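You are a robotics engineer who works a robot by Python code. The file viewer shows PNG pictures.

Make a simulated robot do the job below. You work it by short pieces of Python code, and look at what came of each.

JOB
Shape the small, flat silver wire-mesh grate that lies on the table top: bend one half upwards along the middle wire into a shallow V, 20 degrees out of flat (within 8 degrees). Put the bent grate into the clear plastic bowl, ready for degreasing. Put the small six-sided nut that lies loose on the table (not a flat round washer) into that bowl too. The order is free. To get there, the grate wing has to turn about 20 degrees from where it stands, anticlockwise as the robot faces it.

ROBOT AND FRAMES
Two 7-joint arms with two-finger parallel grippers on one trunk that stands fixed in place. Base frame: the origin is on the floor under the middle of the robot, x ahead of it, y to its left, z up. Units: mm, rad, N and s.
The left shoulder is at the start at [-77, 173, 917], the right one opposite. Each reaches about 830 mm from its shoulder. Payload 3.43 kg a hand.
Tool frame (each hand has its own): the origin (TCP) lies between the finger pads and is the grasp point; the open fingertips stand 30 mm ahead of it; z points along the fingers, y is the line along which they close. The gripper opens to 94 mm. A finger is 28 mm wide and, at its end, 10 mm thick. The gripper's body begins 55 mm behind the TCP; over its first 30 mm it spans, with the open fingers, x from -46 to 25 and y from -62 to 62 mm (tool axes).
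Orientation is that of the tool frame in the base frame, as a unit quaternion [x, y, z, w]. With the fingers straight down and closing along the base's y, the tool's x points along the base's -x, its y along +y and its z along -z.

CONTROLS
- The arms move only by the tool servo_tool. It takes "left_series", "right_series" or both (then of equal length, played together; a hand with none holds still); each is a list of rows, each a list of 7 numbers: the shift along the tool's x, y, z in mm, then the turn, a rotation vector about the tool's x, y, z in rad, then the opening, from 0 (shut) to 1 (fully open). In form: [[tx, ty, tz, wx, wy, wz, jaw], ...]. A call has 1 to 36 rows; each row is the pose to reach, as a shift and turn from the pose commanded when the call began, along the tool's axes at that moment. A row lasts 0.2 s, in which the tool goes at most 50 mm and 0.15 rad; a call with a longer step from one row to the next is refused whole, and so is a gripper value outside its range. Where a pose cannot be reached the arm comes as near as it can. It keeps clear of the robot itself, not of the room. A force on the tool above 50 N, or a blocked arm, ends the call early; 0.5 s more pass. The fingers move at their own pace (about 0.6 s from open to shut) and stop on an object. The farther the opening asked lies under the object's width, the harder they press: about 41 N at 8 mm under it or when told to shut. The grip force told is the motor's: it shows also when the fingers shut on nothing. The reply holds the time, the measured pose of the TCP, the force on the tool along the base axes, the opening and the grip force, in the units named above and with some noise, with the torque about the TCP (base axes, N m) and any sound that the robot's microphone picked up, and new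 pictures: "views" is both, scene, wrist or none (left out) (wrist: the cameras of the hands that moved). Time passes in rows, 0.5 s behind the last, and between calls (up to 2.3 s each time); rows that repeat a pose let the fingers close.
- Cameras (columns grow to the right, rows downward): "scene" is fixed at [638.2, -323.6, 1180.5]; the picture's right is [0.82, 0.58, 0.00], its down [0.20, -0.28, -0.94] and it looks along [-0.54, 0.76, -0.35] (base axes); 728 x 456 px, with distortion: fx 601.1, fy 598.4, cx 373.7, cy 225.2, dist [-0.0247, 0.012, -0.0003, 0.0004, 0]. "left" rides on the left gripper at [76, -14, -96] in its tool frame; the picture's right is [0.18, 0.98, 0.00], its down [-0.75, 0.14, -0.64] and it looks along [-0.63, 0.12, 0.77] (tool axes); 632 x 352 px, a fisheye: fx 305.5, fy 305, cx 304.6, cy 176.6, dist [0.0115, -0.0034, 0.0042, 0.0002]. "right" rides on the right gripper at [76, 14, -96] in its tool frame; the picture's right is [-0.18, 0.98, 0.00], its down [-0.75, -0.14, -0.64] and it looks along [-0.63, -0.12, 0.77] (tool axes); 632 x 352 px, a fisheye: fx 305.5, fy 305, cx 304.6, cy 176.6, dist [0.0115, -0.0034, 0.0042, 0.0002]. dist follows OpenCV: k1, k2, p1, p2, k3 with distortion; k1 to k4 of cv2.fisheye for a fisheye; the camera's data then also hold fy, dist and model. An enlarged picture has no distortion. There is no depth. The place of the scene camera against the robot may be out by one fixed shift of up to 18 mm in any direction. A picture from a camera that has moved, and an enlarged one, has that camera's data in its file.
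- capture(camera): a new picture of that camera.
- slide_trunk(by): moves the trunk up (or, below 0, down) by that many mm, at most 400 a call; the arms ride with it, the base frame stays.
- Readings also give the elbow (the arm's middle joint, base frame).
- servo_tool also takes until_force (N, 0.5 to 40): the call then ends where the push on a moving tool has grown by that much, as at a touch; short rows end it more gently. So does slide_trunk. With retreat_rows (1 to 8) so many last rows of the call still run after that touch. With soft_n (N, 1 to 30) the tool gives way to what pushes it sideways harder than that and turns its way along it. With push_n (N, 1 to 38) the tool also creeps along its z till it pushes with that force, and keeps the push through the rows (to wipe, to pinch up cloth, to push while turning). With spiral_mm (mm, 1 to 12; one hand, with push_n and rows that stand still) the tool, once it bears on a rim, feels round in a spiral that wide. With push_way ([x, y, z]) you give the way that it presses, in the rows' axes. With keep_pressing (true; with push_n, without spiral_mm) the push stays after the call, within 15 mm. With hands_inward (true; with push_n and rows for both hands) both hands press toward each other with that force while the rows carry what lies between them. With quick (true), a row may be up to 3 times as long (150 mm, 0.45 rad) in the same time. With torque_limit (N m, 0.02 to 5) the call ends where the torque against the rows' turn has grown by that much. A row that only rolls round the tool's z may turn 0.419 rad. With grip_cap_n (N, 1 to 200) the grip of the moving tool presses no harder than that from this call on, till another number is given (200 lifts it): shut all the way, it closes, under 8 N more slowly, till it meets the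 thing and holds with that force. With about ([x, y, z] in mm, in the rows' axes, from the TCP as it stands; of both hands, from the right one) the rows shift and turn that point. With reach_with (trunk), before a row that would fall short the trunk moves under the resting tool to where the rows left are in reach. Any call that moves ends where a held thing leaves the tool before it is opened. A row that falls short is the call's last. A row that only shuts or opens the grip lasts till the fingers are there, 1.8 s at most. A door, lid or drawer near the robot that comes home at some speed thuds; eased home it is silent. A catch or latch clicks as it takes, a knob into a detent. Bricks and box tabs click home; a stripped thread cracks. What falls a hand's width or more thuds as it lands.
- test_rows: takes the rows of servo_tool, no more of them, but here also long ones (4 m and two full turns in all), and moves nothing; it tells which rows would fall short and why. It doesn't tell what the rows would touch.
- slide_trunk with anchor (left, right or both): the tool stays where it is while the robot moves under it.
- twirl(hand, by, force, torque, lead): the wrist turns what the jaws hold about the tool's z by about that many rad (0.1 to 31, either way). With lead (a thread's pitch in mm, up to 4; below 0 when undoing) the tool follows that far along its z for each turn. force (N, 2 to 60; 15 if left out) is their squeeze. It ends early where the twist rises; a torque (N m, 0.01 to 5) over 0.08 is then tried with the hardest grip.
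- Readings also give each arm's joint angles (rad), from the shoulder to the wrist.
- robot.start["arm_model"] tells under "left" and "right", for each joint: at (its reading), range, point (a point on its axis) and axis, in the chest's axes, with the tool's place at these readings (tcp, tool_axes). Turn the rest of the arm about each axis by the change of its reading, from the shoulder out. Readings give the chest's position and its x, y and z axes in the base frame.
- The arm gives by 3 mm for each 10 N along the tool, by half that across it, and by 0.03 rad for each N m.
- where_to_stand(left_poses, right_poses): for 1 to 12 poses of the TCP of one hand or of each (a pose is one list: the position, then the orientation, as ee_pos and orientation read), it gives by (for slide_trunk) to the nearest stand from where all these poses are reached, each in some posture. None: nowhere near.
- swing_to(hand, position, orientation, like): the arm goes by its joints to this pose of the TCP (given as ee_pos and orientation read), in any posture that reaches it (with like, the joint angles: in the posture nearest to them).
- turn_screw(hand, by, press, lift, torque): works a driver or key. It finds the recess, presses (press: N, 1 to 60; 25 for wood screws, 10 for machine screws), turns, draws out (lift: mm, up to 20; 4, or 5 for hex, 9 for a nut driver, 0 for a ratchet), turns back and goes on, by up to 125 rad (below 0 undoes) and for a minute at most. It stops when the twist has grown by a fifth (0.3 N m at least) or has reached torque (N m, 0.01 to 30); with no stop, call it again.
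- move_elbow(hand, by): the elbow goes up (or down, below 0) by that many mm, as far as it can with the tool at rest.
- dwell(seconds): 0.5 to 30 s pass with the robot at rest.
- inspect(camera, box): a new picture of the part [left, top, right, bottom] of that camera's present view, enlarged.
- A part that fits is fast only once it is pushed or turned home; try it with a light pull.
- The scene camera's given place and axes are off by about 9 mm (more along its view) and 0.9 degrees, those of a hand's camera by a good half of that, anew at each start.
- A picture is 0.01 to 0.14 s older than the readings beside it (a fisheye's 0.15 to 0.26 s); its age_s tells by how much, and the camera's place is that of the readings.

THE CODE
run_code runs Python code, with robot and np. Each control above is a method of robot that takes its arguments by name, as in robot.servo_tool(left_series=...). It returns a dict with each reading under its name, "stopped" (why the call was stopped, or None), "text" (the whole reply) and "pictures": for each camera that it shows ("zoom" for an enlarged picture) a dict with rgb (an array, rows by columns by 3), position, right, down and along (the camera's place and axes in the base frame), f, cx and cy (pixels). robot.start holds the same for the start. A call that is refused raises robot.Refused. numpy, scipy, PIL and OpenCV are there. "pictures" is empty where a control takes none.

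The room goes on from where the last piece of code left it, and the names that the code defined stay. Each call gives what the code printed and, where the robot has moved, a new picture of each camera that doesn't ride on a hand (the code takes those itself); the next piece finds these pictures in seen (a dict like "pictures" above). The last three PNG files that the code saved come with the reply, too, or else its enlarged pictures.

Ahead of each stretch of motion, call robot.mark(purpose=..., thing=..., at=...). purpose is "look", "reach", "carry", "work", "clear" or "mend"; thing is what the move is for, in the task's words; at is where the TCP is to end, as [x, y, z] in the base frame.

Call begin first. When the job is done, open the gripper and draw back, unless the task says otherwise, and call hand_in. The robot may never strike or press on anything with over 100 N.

Request:
begin()

```text
The code runs in /workdir/runs/start0.
t: 0.0
left_ee_pos: [292.5, 390.3, 1054.1]
left_orientation: [0.0, 1.0, 0.001, 0.0]
left_force: [-0.5, -0.1, 0.3]
left_moment: [-0.01, 0.0, -0.01]
left_grip_width: 94.1
left_gripper_force: 0.0
left_joint angles: [0.223, 0.012, 0.007, 1.216, -0.295, 1.642, -0.311]
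left_elbow: [16.4, 289.5, 1205.5]
right_ee_pos: [292.0, 53.0, 1120.0]
right_orientation: [0.0, 1.0, 0.0, 0.0]
right_force: [0.4, 0.1, 0.5]
right_moment: [-0.01, 0.02, 0.06]
right_grip_width: 93.9
right_gripper_force: 0.0
right_joint angles: [-0.913, 0.517, 0.007, 0.829, -0.389, 1.936, 0.771]
right_elbow: [93.4, -120.3, 1189.9]
trunk travel left (down, up): [-194.0, 142.0]
chest position: [-107.2, 0.4, 921.2]
chest axes: [[0.9827, 0.0, -0.1851], [0.0, 1.0, 0.0], [0.1851, 0.0, 0.9827]]
at 0 s; pictures: scene
```

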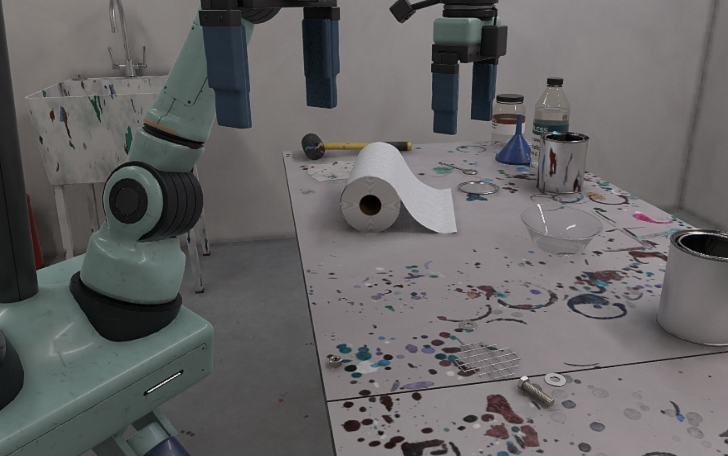

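```python
from PIL import Image
import json
print({k:(v if k!='pictures' else list(v.keys())) for k,v in robot.start.items()})
def save(p,name,scale=1):
    im=Image.fromarray(p['rgb'])
    if scale!=1: im=im.resize((int(im.width*scale),int(im.height*scale)),Image.LANCZOS)
    im.save(name)
def meta(p): return {k:v for k,v in p.items() if k!='rgb'}
L0=robot.capture(camera='left')['pictures']['left']; R0=robot.capture(camera='right')['pictures']['right']
print(meta(L0),meta(R0))
save(L0,'l.png',2);save(R0,'r.png',2)
Z0=robot.inspect(camera='scene',box=[300,300,600,456])['pictures']['zoom']; print(meta(Z0),Z0['rgb'].shape)
save(Z0,'z.png')
```

```text
{'stopped': None, 'text': 't: 0.0\nleft_ee_pos: [292.5, 390.3, 1054.1]\nleft_orientation: [0.0, 1.0, 0.001, 0.0]\nleft_force: [-0.5, -0.1, 0.3]\nleft_moment: [-0.01, 0.0, -0.01]\nleft_grip_width: 94.1\nleft_gripper_force: 0.0\nleft_joint angles: [0.223, 0.012, 0.007, 1.216, -0.295, 1.642, -0.311]\nleft_elbow: [16.4, 289.5, 1205.5]\nright_ee_pos: [292.0, 53.0, 1120.0]\nright_orientation: [0.0, 1.0, 0.0, 0.0]\nright_force: [0.4, 0.1, 0.5]\nright_moment: [-0.01, 0.02, 0.06]\nright_grip_width: 93.9\nright_gripper_force: 0.0\nright_joint angles: [-0.913, 0.517, 0.007, 0.829, -0.389, 1.936, 0.771]\nright_elbow: [93.4, -120.3, 1189.9]\ntrunk travel left (down, up): [-194.0, 142.0]\nchest position: [-107.2, 0.4, 921.2]\nchest axes: [[0.9827, 0.0, -0.1851], [0.0, 1.0, 0.0], [0.1851, 0.0, 0.9827]]', 't': 0.0, 'left_ee_pos': [292.5, 390.3, 1054.1], 'left_orientation': [0.0, 1.0, 0.001, 0.0], 'left_force': [-0.5, -0.1, 0.3], 'left_moment': [-0.01, 0.0, -0.01], 'left_grip_width': 94.1, 'left_gripper_force': 0.0, 'left_joint angles': [0.223, 0.012, 0.007, 1.216, -0.295, 1.642, -0.311], 'left_elbow': [16.4, 289.5, 1205.5], 'right_ee_pos':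 [292.0, 53.0, 1120.0], 'right_orientation': [0.0, 1.0, 0.0, 0.0], 'right_force': [0.4, 0.1, 0.5], 'right_moment': [-0.01, 0.02, 0.06], 'right_grip_width': 93.9, 'right_gripper_force': 0.0, 'right_joint angles': [-0.913, 0.517, 0.007, 0.829, -0.389, 1.936, 0.771], 'right_elbow': [93.4, -120.3, 1189.9], 'trunk travel left (down, up)': [-194.0, 142.0], 'chest position': [-107.2, 0.4, 921.2], 'chest axes': [[0.9827, 0.0, -0.1851], [0.0, 1.0, 0.0], [0.1851, 0.0, 0.9827]], 'pictures': ['scene', 'right', 'left'], 'arm_model': {'left': {'at': [0.2227, 0.01169, 0.00716, 1.21719, -0.29461, 1.64218, -0.30997], 'range': [[-2.25147, 2.25147], [-1.46608, 2.05949], [-2.56563, 2.56563], [0.03491, 2.56563], [-2.86234, 2.86234], [-2.00713, 2.00713], [-3.00197, 3.00197]], 'point': [[30.0, 119.2, -148.5], [30.0, 173.4, 0.0], [31.1, 206.8, 90.8], [68.3, 291.8, 299.6], [144.4, 329.8, 355.3], [330.6, 391.4, 405.0], [343.6, 391.4, 336.2]], 'axis': [[0.0, 0.3429, 0.9394], [-0.2209, 0.9162, -0.3344], [-0.0114, -0.3453, -0.9384], [-0.2138, 0.9176, -0.335], [-0.9203, -0.3043, -0.2459], [-0.2998, 0.9523, -0.0565], [-0.185, 0.0, 0.9827]], 'slides': [False, False, False, False, False, False, False], 'tcp': [368.5, 391.4, 203.6], 'tool_axes': [[-0.9827, 0.0, -0.185], [0.0, 1.0, 0.0], [0.185, 0.0, -0.9827]]}, 'right': {'at': [-0.91246, 0.51627, 0.00698, 0.82903, -0.38973, 1.93644, 0.77074], 'range': [[-2.25147, 2.25147], [-1.46608, 2.05949], [-2.56563, 2.56563], [0.03491, 2.56563], [-2.86234, 2.86234], [-2.00713, 2.00713], [-3.00197, 3.00197]], 'point': [[30.0, -119.2, -148.5], [30.0, -173.4, 0.0], [59.2, -166.8, 92.0], [146.0, -122.3, 298.5], [197.7, -78.2, 374.1], [317.5, 53.5, 470.4], [330.5, 53.5, 401.6]], 'axis': [[0.0, 0.3429, -0.9394], [-0.7911, 0.5746, 0.2098], [0.3019, 0.0686, 0.9509], [-0.7947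, 0.569, 0.2113], [0.5922, 0.6505, 0.4756], [-0.6846, 0.7175, -0.1289], [0.1853, 0.0002, -0.9827]], 'slides': [False, False, False, False, False, False, False], 'tcp': [355.5, 53.5, 268.9], 'tool_axes': [[-0.9827, 0.0002, -0.1853], [0.0001, 1.0, 0.0002], [0.1853, 0.0002, -0.9827]]}}}
{'position': array([ 216.4,  377. , 1149.6]), 'right': array([-0.1847,  0.9828, -0.    ]), 'down': array([0.7529, 0.1415, 0.6428]), 'along': array([ 0.6317,  0.1187, -0.766 ]), 'f': 305.5, 'cx': 304.6, 'cy': 176.6, 'fy': 305.0, 'dist': array([ 0.0115, -0.0034,  0.0042,  0.0002]), 'model': 'fisheye', 'age_s': 0.231} {'position': array([ 215.1,   65.7, 1217.2]), 'right': array([1.844e-01, 9.829e-01, 8.000e-04]), 'down': array([ 0.7513, -0.1414,  0.6446]), 'along': array([ 0.6337, -0.1183, -0.7645]), 'f': 305.5, 'cx': 304.6, 'cy': 176.6, 'fy': 305.0, 'dist': array([ 0.0115, -0.0034,  0.0042,  0.0002]), 'model': 'fisheye', 'age_s': 0.216}
{'position': array([ 638.2, -323.6, 1180.5]), 'right': array([0.8156, 0.5786, 0.    ]), 'down': array([ 0.2018, -0.2844, -0.9372]), 'along': array([-0.5423,  0.7644, -0.3487]), 'f': 1450.6, 'cx': 178.5, 'cy': -116.9, 'age_s': 0.051} (453, 728, 3)
at 0 s; pictures: l.png, r.png, z.png
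```

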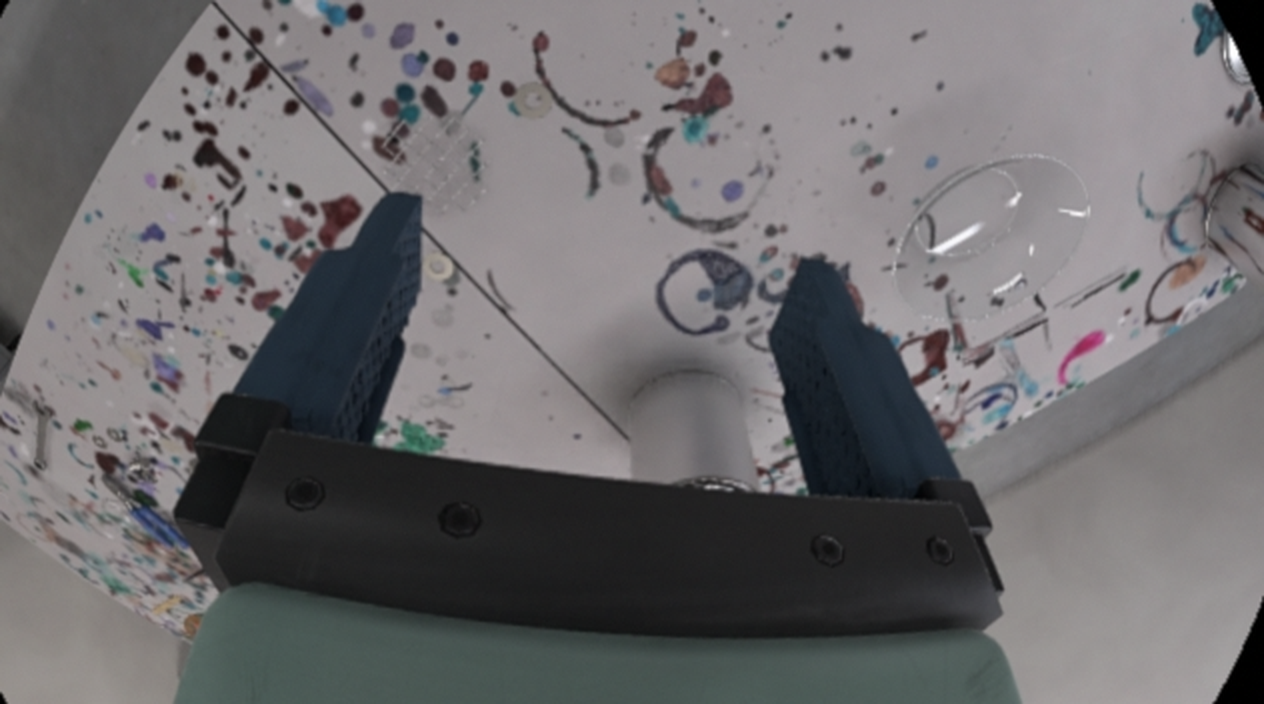

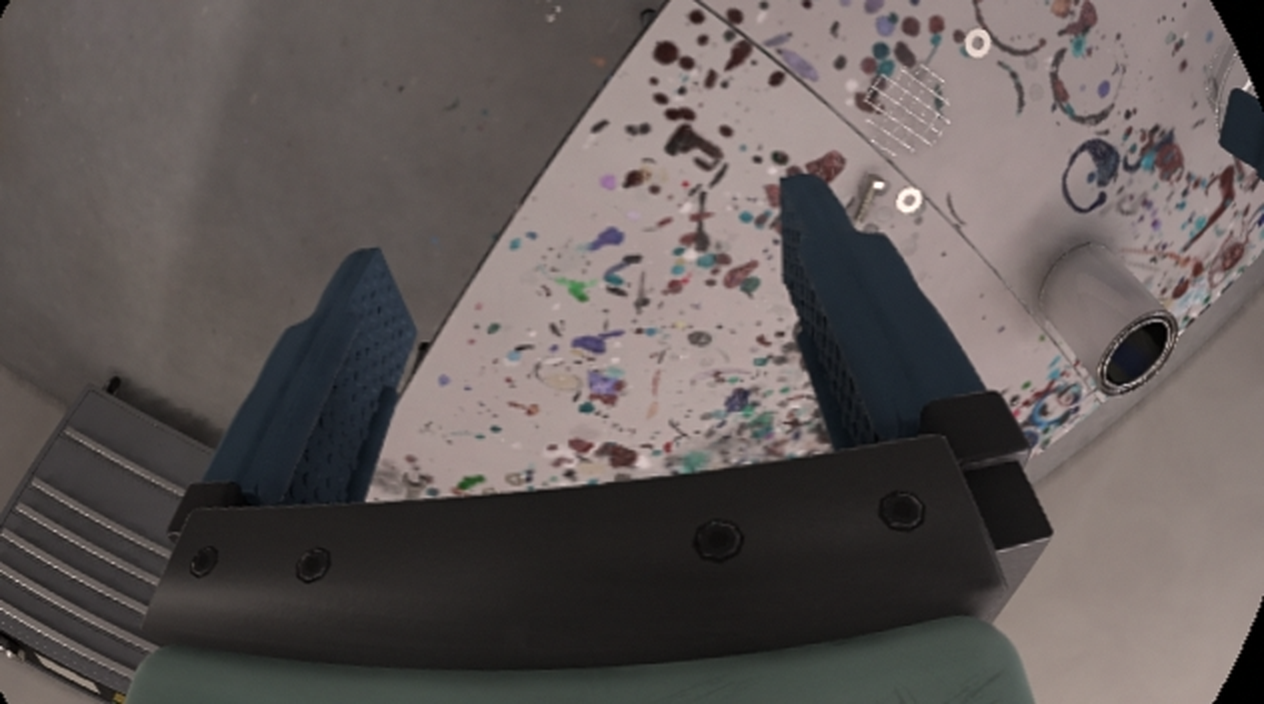

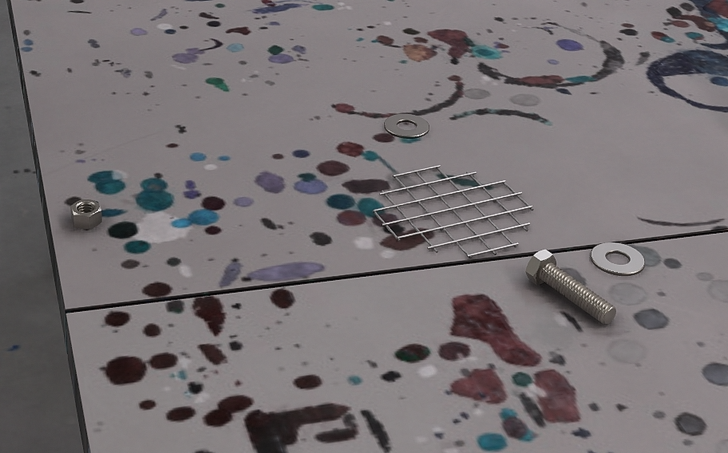

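```python
ZS=robot.inspect(camera='scene',box=[440,325,540,390])['pictures']['zoom']; print(meta(ZS),ZS['rgb'].shape)
ZL=robot.inspect(camera='left',box=[165,30,285,145])['pictures']['zoom']; print(meta(ZL),ZL['rgb'].shape)
ZR=robot.inspect(camera='right',box=[410,10,510,115])['pictures']['zoom']; print(meta(ZR),ZR['rgb'].shape)
save(ZS,'zs.png',2);save(ZL,'zl.png',2);save(ZR,'zr.png',2)
```

```text
{'position': array([ 638.2, -323.6, 1180.5]), 'right': array([0.8156, 0.5786, 0.    ]), 'down': array([ 0.2018, -0.2844, -0.9372]), 'along': array([-0.5423,  0.7644, -0.3487]), 'f': 4141.3, 'cx': -439.5, 'cy': -691.4, 'age_s': 0.051} (453, 728, 3)
{'position': array([ 216.4,  377. , 1149.6]), 'right': array([-0.1847,  0.9828, -0.    ]), 'down': array([0.7529, 0.1415, 0.6428]), 'along': array([ 0.6317,  0.1187, -0.766 ]), 'f': 1343.4, 'cx': 718.3, 'cy': 763.6, 'age_s': 0.231} (632, 632, 3)
{'position': array([ 215.1,   65.7, 1217.2]), 'right': array([1.844e-01, 9.829e-01, 8.000e-04]), 'down': array([ 0.7513, -0.1414,  0.6446]), 'along': array([ 0.6337, -0.1183, -0.7645]), 'f': 1178.8, 'cx': -428.9, 'cy': 872.3, 'age_s': 0.216} (632, 632, 3)
at 0 s; pictures: zs.png, zl.png, zr.png
```

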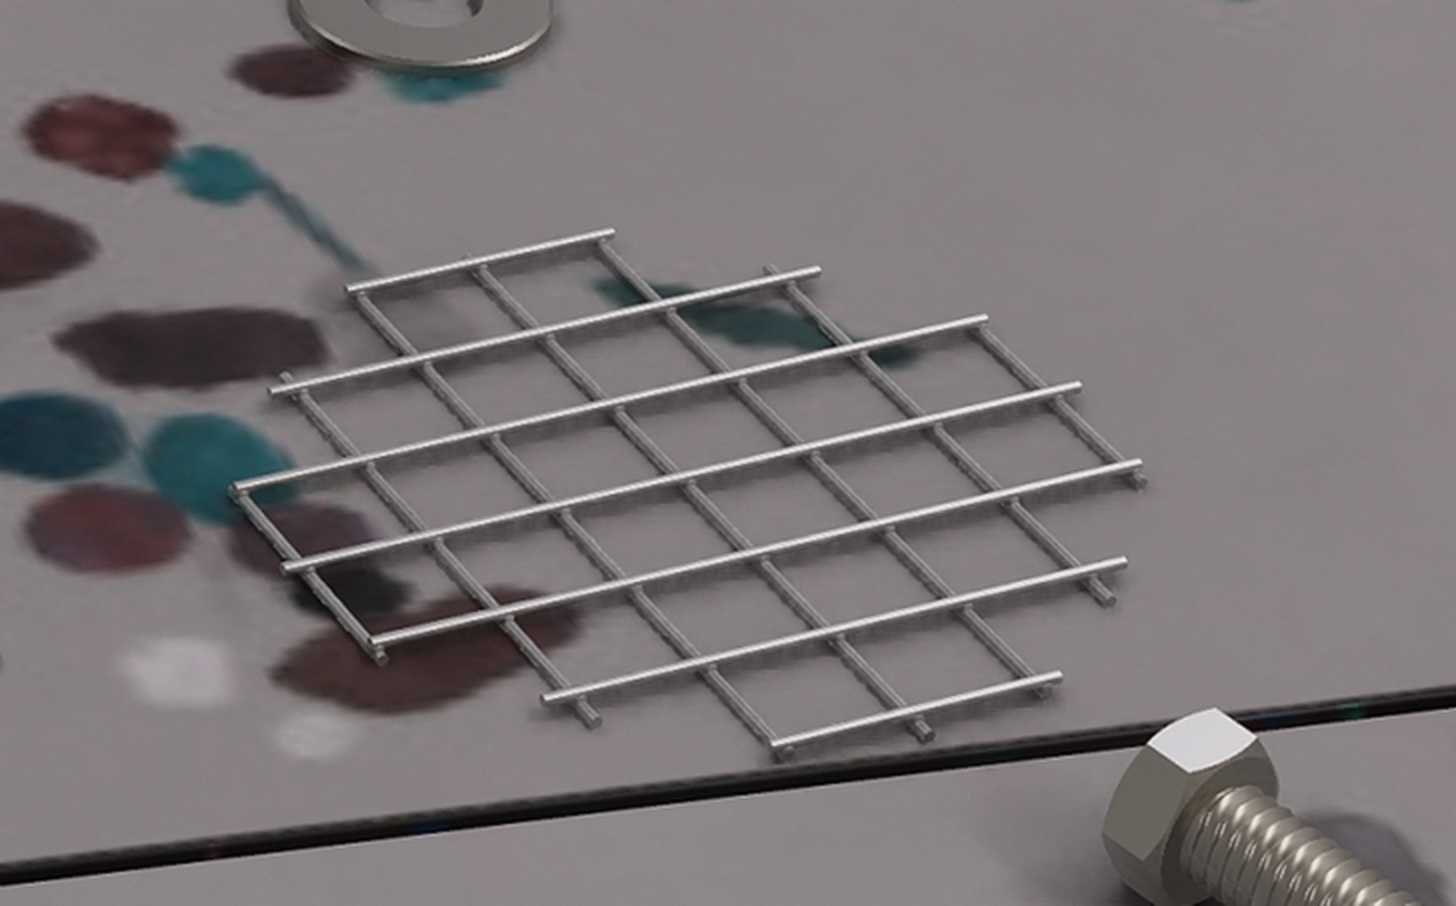

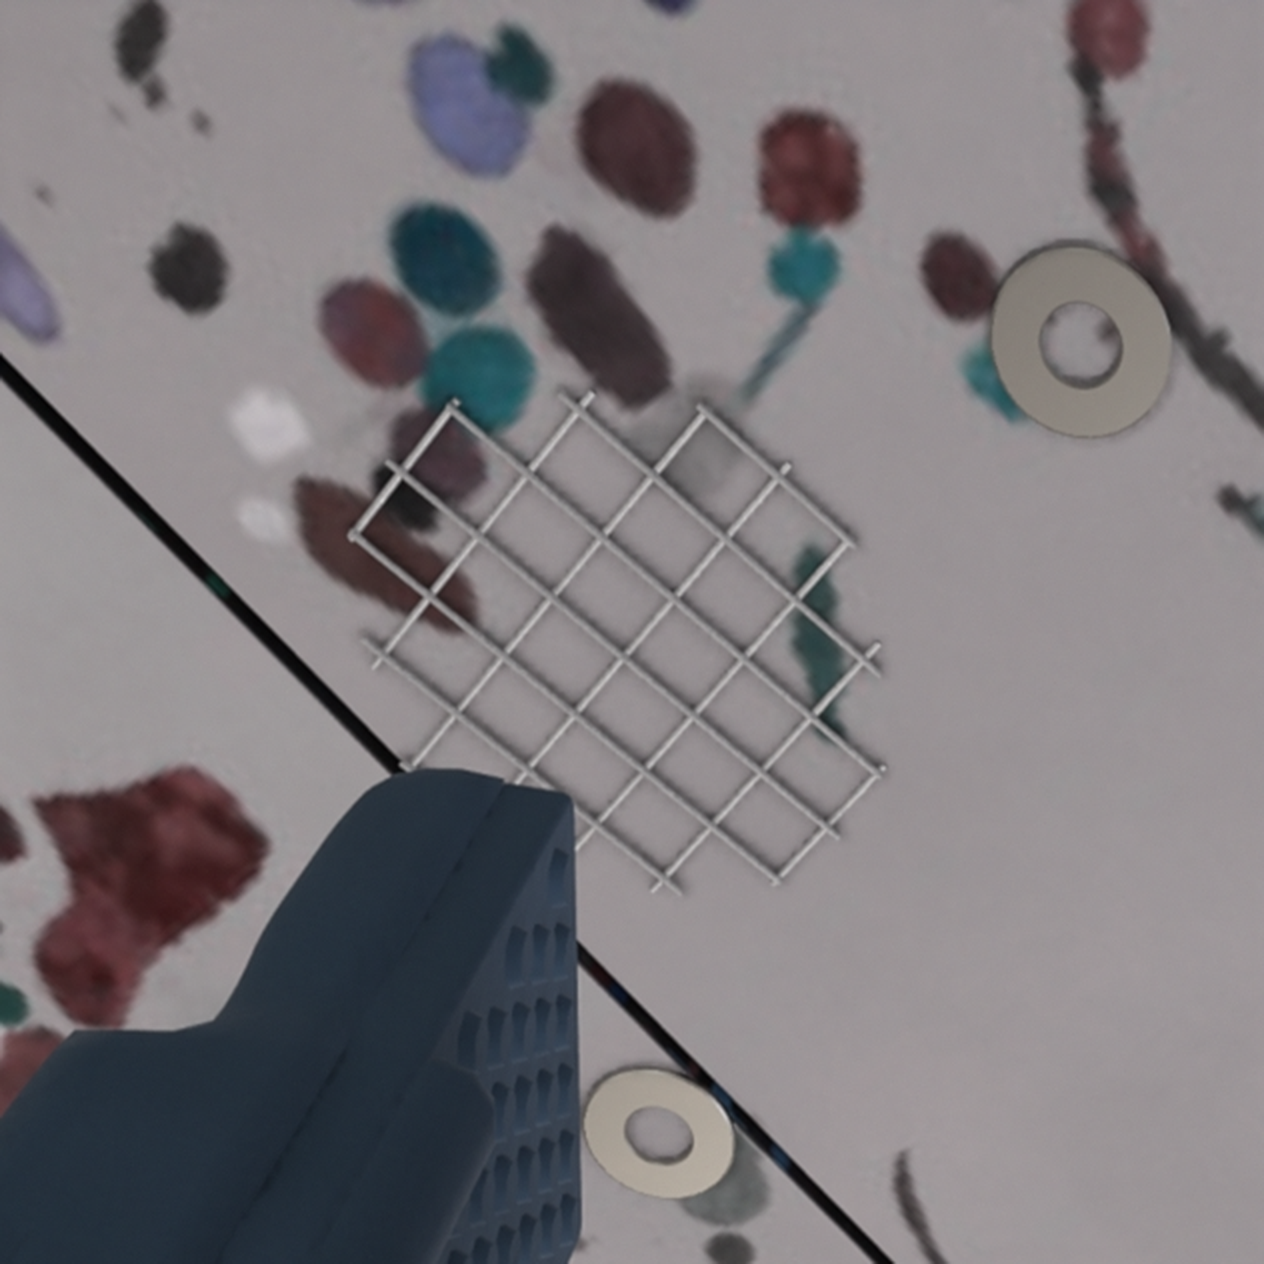

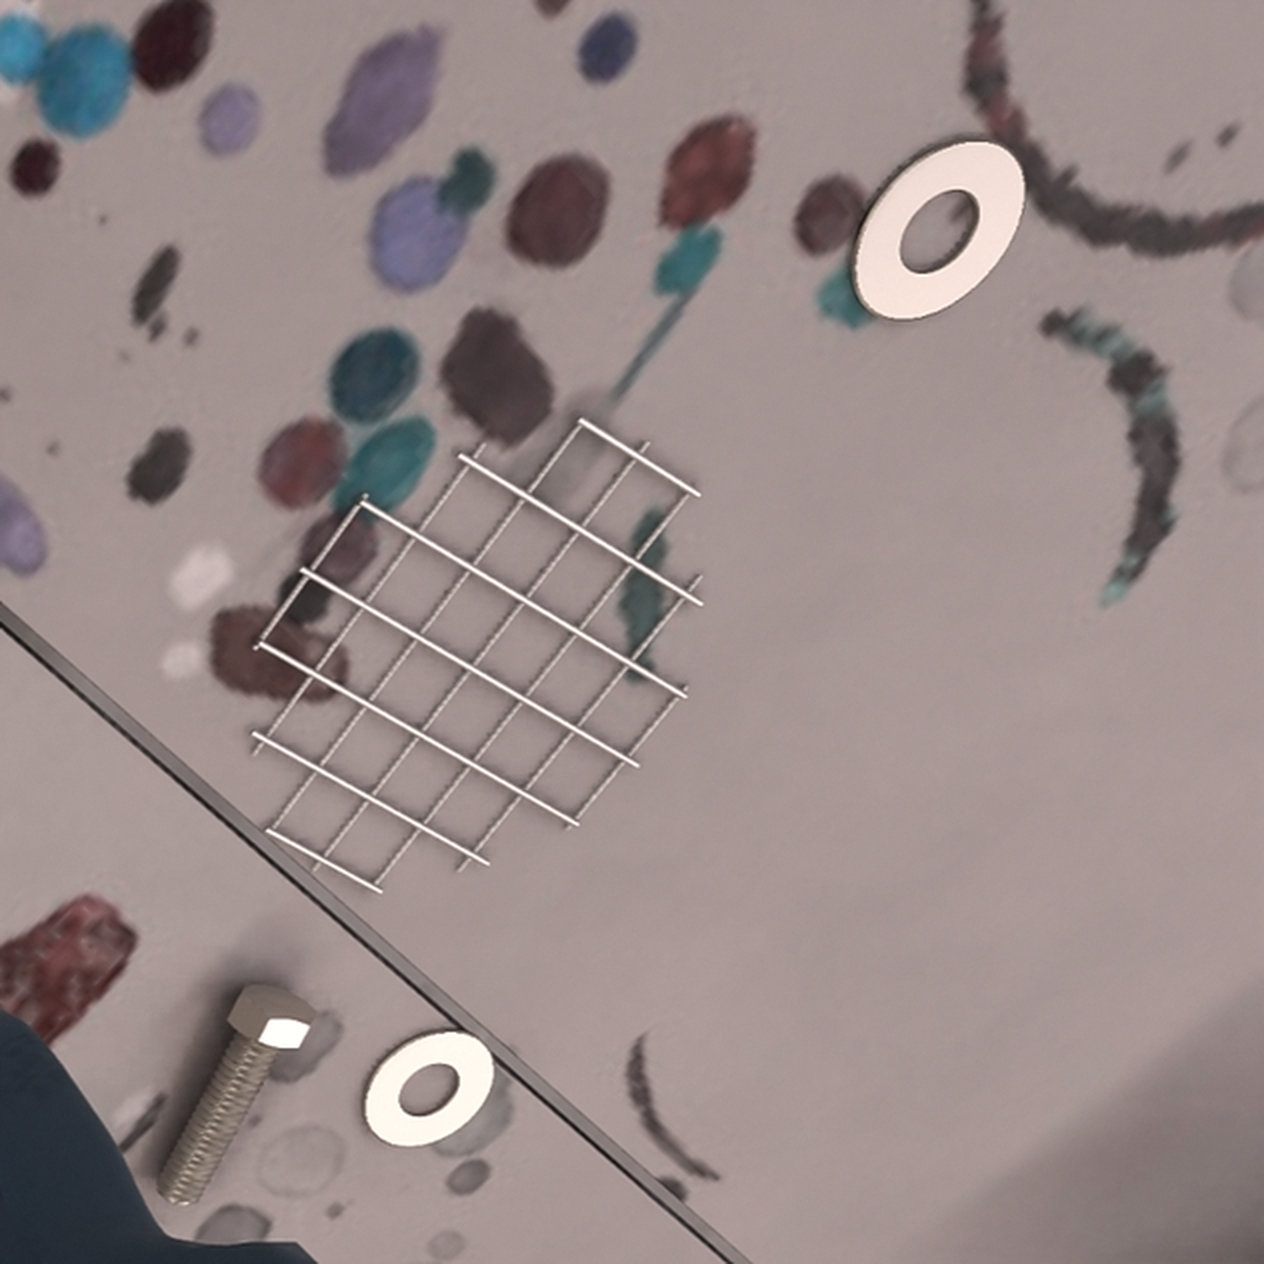

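```python
import cv2
from scipy.spatial.transform import Rotation as Rot
from scipy.optimize import least_squares
np.set_printoptions(precision=3,suppress=True)
def camR(p):
    M=np.array([p['right'],p['down'],p['along']],float).T
    U,_,Vt=np.linalg.svd(M); return U@Vt
def ray(p,u,v):
    K=np.array([[p['f'],0,p['cx']],[0,p.get('fy',p['f']),p['cy']],[0,0,1]])
    pt=np.array([[[u,v]]],float)
    if p.get('model')=='fisheye': n=cv2.fisheye.undistortPoints(pt,K,np.array(p['dist']))[0,0]
    elif p.get('dist') is not None: n=cv2.undistortPoints(pt,K,np.array(p['dist']))[0,0]
    else: n=[(u-p['cx'])/p['f'],(v-p['cy'])/p['f']]
    d=camR(p)@np.array([n[0],n[1],1]); return np.array(p['position'],float),d/np.linalg.norm(d)
def proj(p,X):
    X=np.atleast_2d(X).astype(float); c=(X-p['position'])@camR(p)
    K=np.array([[p['f'],0,p['cx']],[0,p.get('fy',p['f']),p['cy']],[0,0,1]])
    if p.get('model')=='fisheye': return cv2.fisheye.projectPoints(c[None],np.zeros(3),np.zeros(3),K,np.array(p['dist']))[0][0]
    if p.get('dist') is not None: return cv2.projectPoints(c,np.zeros(3),np.zeros(3),K,np.array(p['dist']))[0][:,0]
    return c[:,:2]/c[:,2:]*p['f']+[p['cx'],p['cy']]
def tri(rs):
    A=np.zeros((3,3));b=np.zeros(3)
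    for o,d in rs:
        P=np.eye(3)-np.outer(d,d);A+=P;b+=P@o
    X=np.linalg.solve(A,b); return X,[round(float(np.linalg.norm(np.cross(X-o,d))),1) for o,d in rs]
def onz(p,u,v,z):
    o,d=ray(p,u,v); return o+d*(z-o[2])/d[2]
gs={(0,0):(686,477),(-3,1):(240,487),(3,1):(980,321),(-3,-1):(374,641),(3,-1):(1135,465),(-1,3):(353,289),(1,3):(603,235),(-1,-3):(778,743),(1,-3):(1045,680)}
gl={(0,0):(623,658),(-3,1):(453,408),(3,1):(879,772),(-3,-1):(356,535),(3,-1):(777,879),(-1,3):(703,411),(1,3):(849,541)}
gr={(0,0):(473,669),(-3,1):(362,502),(3,1):(683,692),(-3,-1):(261,645),(3,-1):(573,823),(-1,3):(582,422),(1,3):(693,491),(-1,-3):(270,831),(1,-3):(378,888)}
h=lambda uv,s=2:((uv[0]+.5)/s-.5,(uv[1]+.5)/s-.5)
for k in gl:
    a,b,c=ray(ZS,*h(gs[k])),ray(ZL,*h(gl[k])),ray(ZR,*h(gr[k]))
    print(k,tri([a,b,c]),tri([b,c]))
S0=robot.capture(camera='scene')['pictures']['scene']; save(S0,'s.png',2)
ZB=robot.inspect(camera='scene',box=[500,180,630,270])['pictures']['zoom'];save(ZB,'zb.png',2)
ZN=robot.inspect(camera='scene',box=[295,335,385,390])['pictures']['zoom'];save(ZN,'zn.png',2)
```

```text
(0, 0) (array([386.367, 283.792, 762.653]), [4.9, 7.3, 2.9]) (array([391.94 , 285.772, 754.717]), [4.1, 4.1])
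(-3, 1) (array([354.305, 260.195, 761.652]), [5.5, 7.9, 3.0]) (array([359.536, 261.93 , 753.327]), [4.4, 4.4])
(3, 1) (array([397.335, 322.181, 763.44 ]), [4.4, 6.7, 3.0]) (array([402.898, 324.664, 755.543]), [3.9, 3.9])
(-3, -1) (array([375.236, 245.633, 761.647]), [5.4, 7.7, 2.9]) (array([380.957, 247.085, 753.125]), [4.2, 4.2])
(3, -1) (array([418.407, 307.446, 763.352]), [4.2, 6.5, 3.3]) (array([424.533, 309.627, 754.898]), [3.6, 3.6])
(-1, 3) (array([347.825, 294.804, 762.789]), [5.6, 7.8, 2.7]) (array([352.871, 297.189, 754.946]), [4.3, 4.3])
(1, 3) (array([362.517, 315.945, 763.36 ]), [4.9, 7.2, 2.9]) (array([367.559, 318.473, 755.6  ]), [4.1, 4.1])
at 0 s; pictures: s.png, zb.png, zn.png
```

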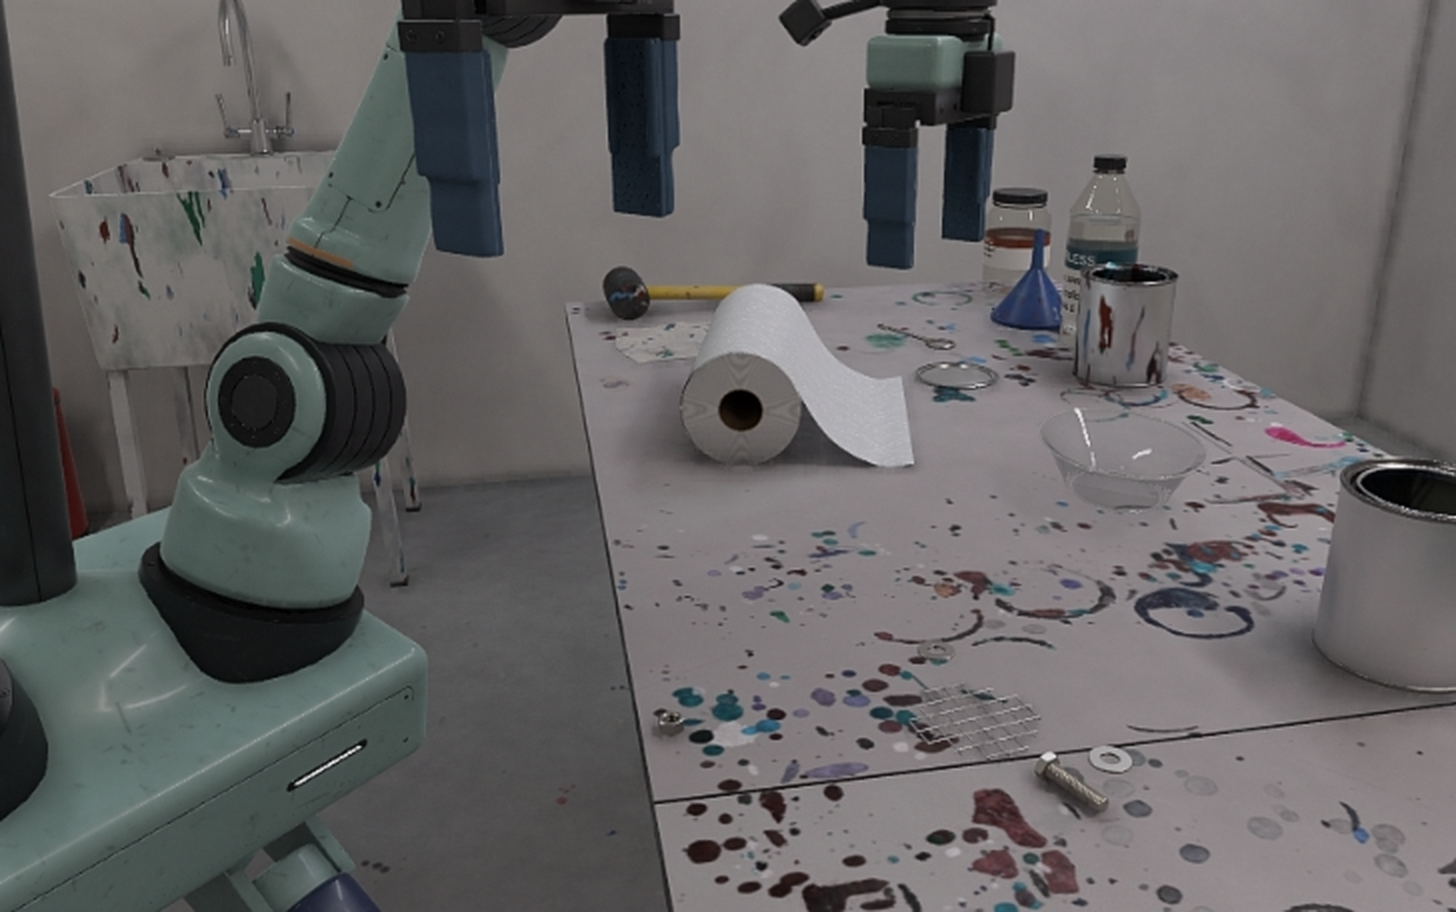

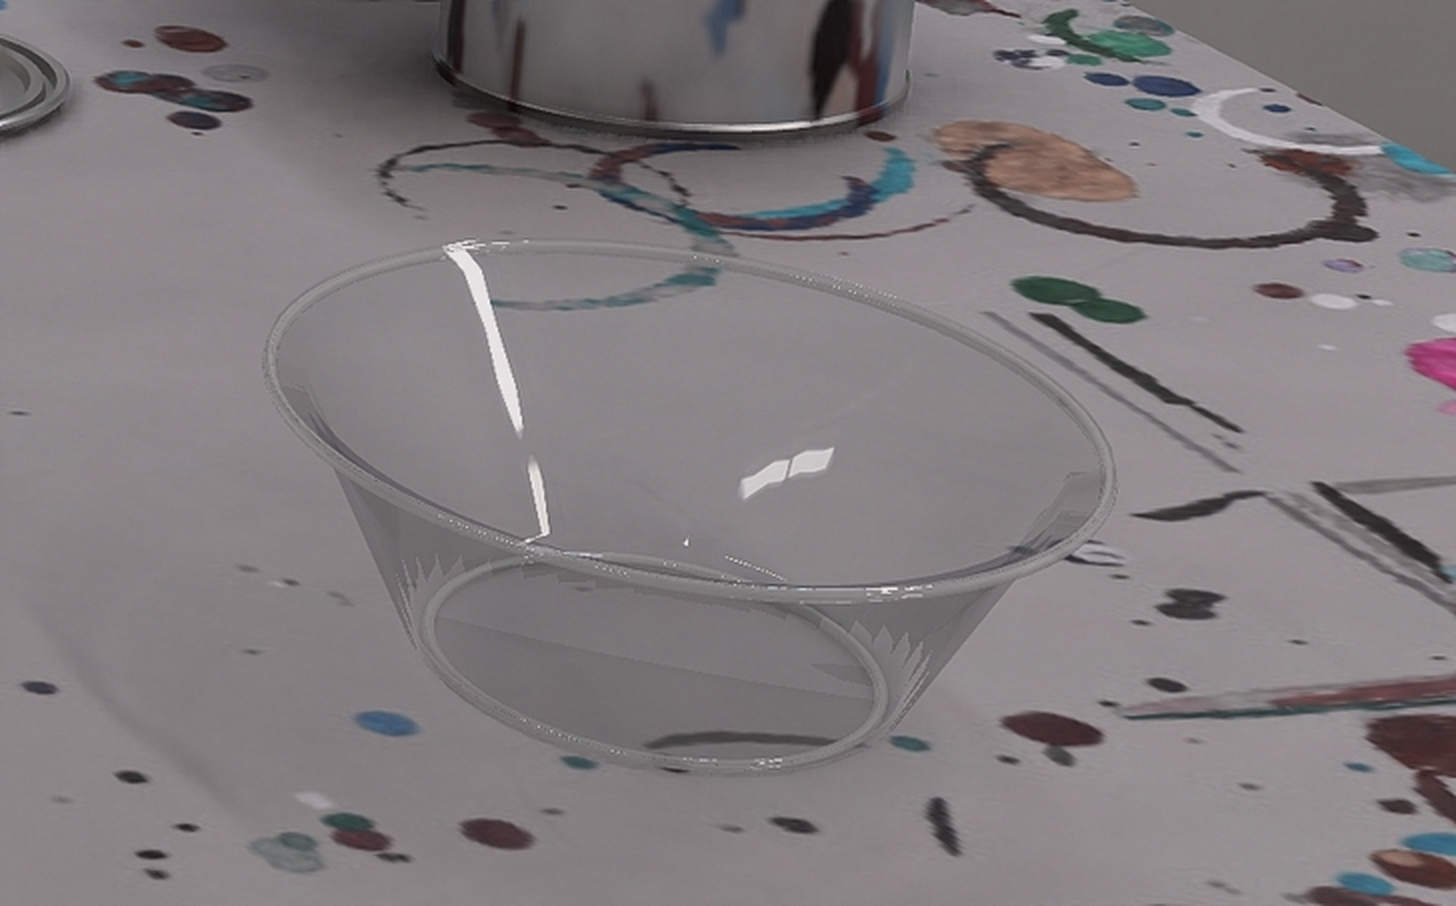

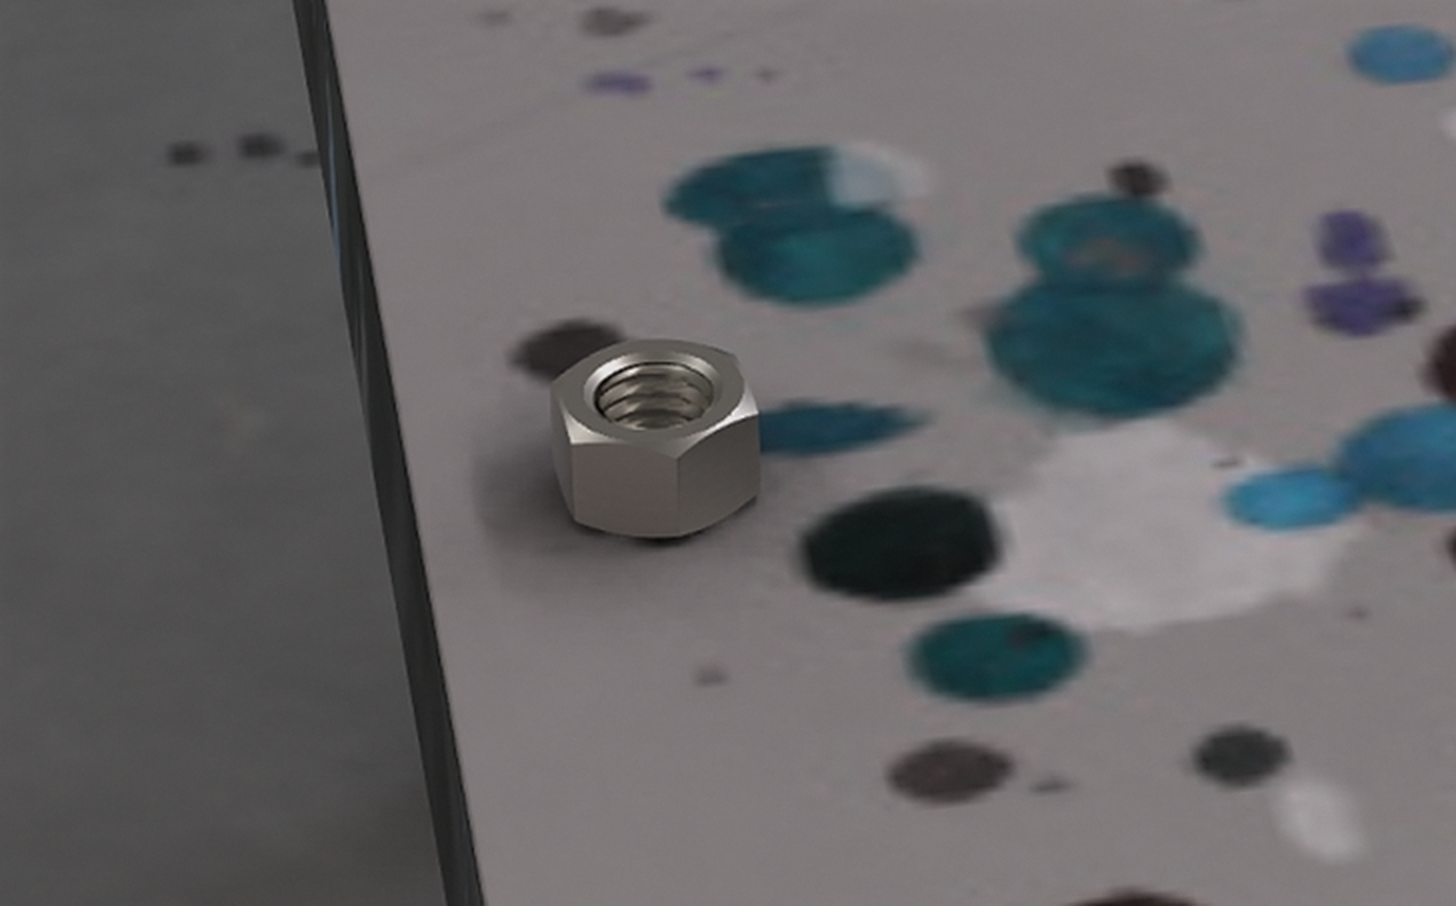

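```python
def avg_inspect(cam,box,n=6):
    ps=[robot.inspect(camera=cam,box=box)['pictures']['zoom'] for _ in range(n)]
    p=dict(ps[0]); p['rgb']=np.mean([q['rgb'].astype(float) for q in ps],0).round().astype(np.uint8)
    for k in ['position','right','down','along']: p[k]=np.mean([q[k] for q in ps],0)
    return p
A=avg_inspect('scene',[465,340,515,382]); save(A,'a.png',2)
B=avg_inspect('left',[195,58,243,106]); save(B,'b.png',2)
C=avg_inspect('right',[432,32,476,78]); save(C,'c.png',2)
print(meta(A),meta(B),meta(C))
```

```text
{'position': array([ 638.2, -323.6, 1180.5]), 'right': array([0.816, 0.579, 0.   ]), 'down': array([ 0.202, -0.284, -0.937]), 'along': array([-0.542,  0.764, -0.349]), 'f': 6410.6, 'cx': -879.2, 'cy': -1231.6, 'age_s': 0.051} {'position': array([ 216.4,  377. , 1149.6]), 'right': array([-0.185,  0.983,  0.   ]), 'down': array([0.753, 0.141, 0.643]), 'along': array([ 0.632,  0.119, -0.766]), 'f': 2357.6, 'cx': 1026.3, 'cy': 1101.6, 'age_s': 0.231} {'position': array([ 215.1,   65.7, 1217.2]), 'right': array([0.184, 0.983, 0.001]), 'down': array([ 0.751, -0.141,  0.645]), 'along': array([ 0.634, -0.118, -0.764]), 'f': 2357.6, 'cx': -1031.4, 'cy': 1416.0, 'age_s': 0.216}
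at 0 s; pictures: a.png, b.png, c.png
```

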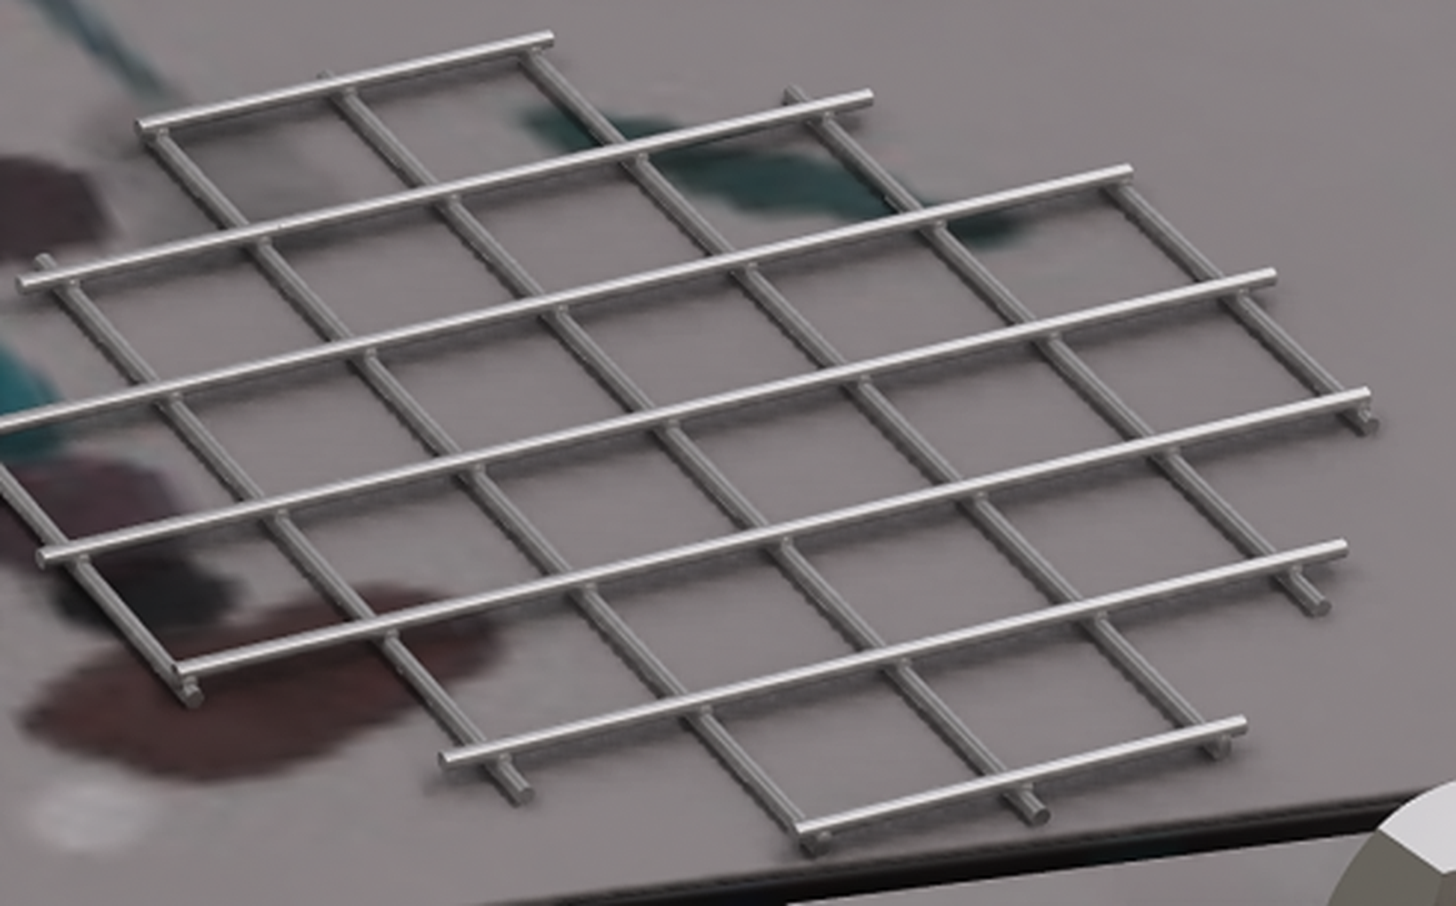

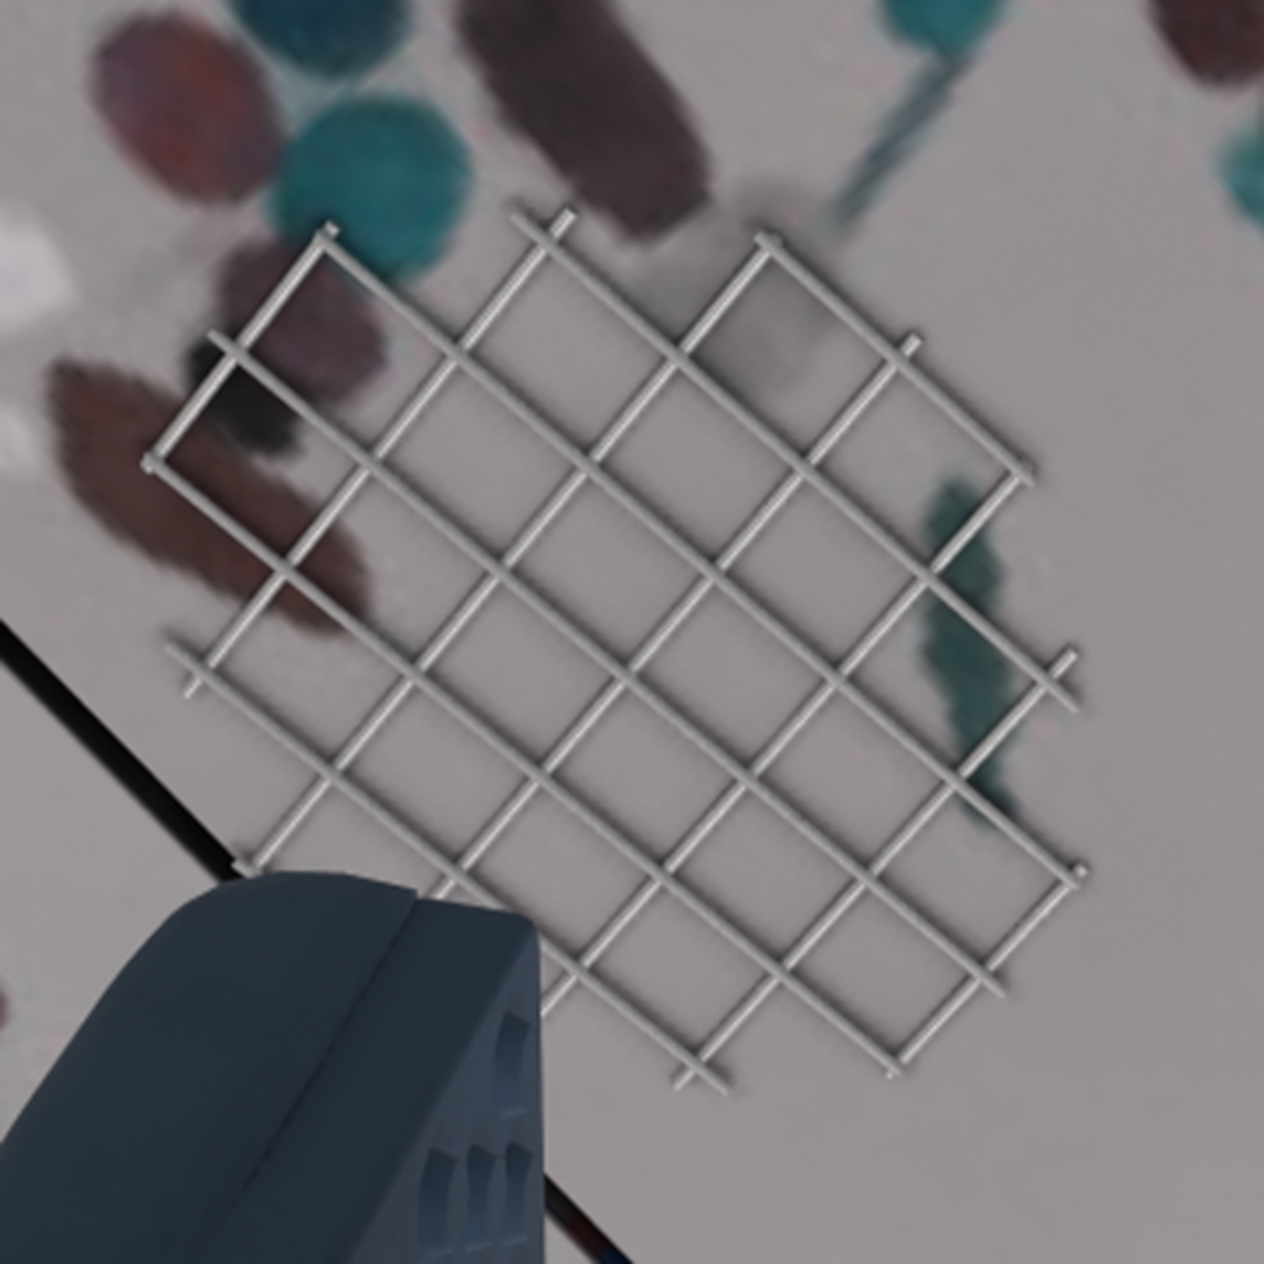

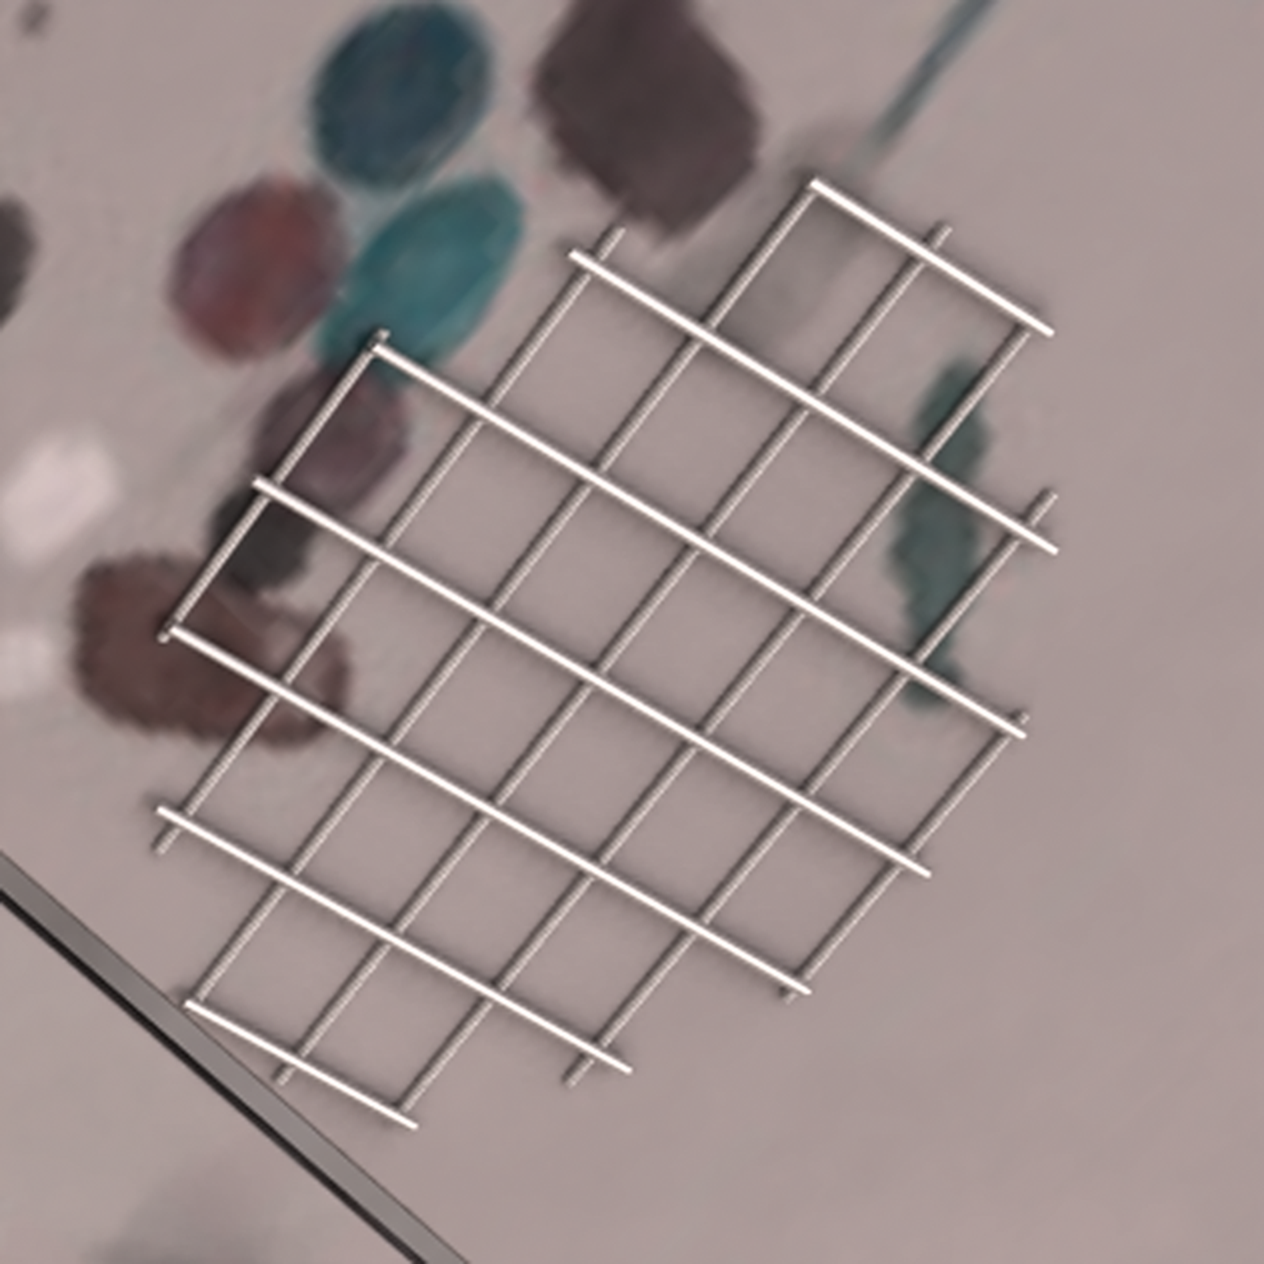

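```python
FS_L=avg_inspect('scene',[415,70,515,140],3); save(FS_L,'a.png',2)
FS_R=avg_inspect('scene',[195,30,355,135],3); save(FS_R,'b.png',2)
FS_H=avg_inspect('scene',[370,0,530,100],3); save(FS_H,'c.png',2)
print(meta(FS_L),meta(FS_R))
```

```text
{'position': array([ 638.2, -323.6, 1180.5]), 'right': array([0.816, 0.579, 0.   ]), 'down': array([ 0.202, -0.284, -0.937]), 'along': array([-0.542,  0.764, -0.349]), 'f': 3858.4, 'cx': -223.3, 'cy': 1002.8, 'age_s': 0.051} {'position': array([ 638.2, -323.6, 1180.5]), 'right': array([0.816, 0.579, 0.   ]), 'down': array([ 0.202, -0.284, -0.937]), 'along': array([-0.542,  0.764, -0.349]), 'f': 2565.2, 'cx': 787.0, 'cy': 840.3, 'age_s': 0.051}
at 0 s; pictures: a.png, b.png, c.png
```

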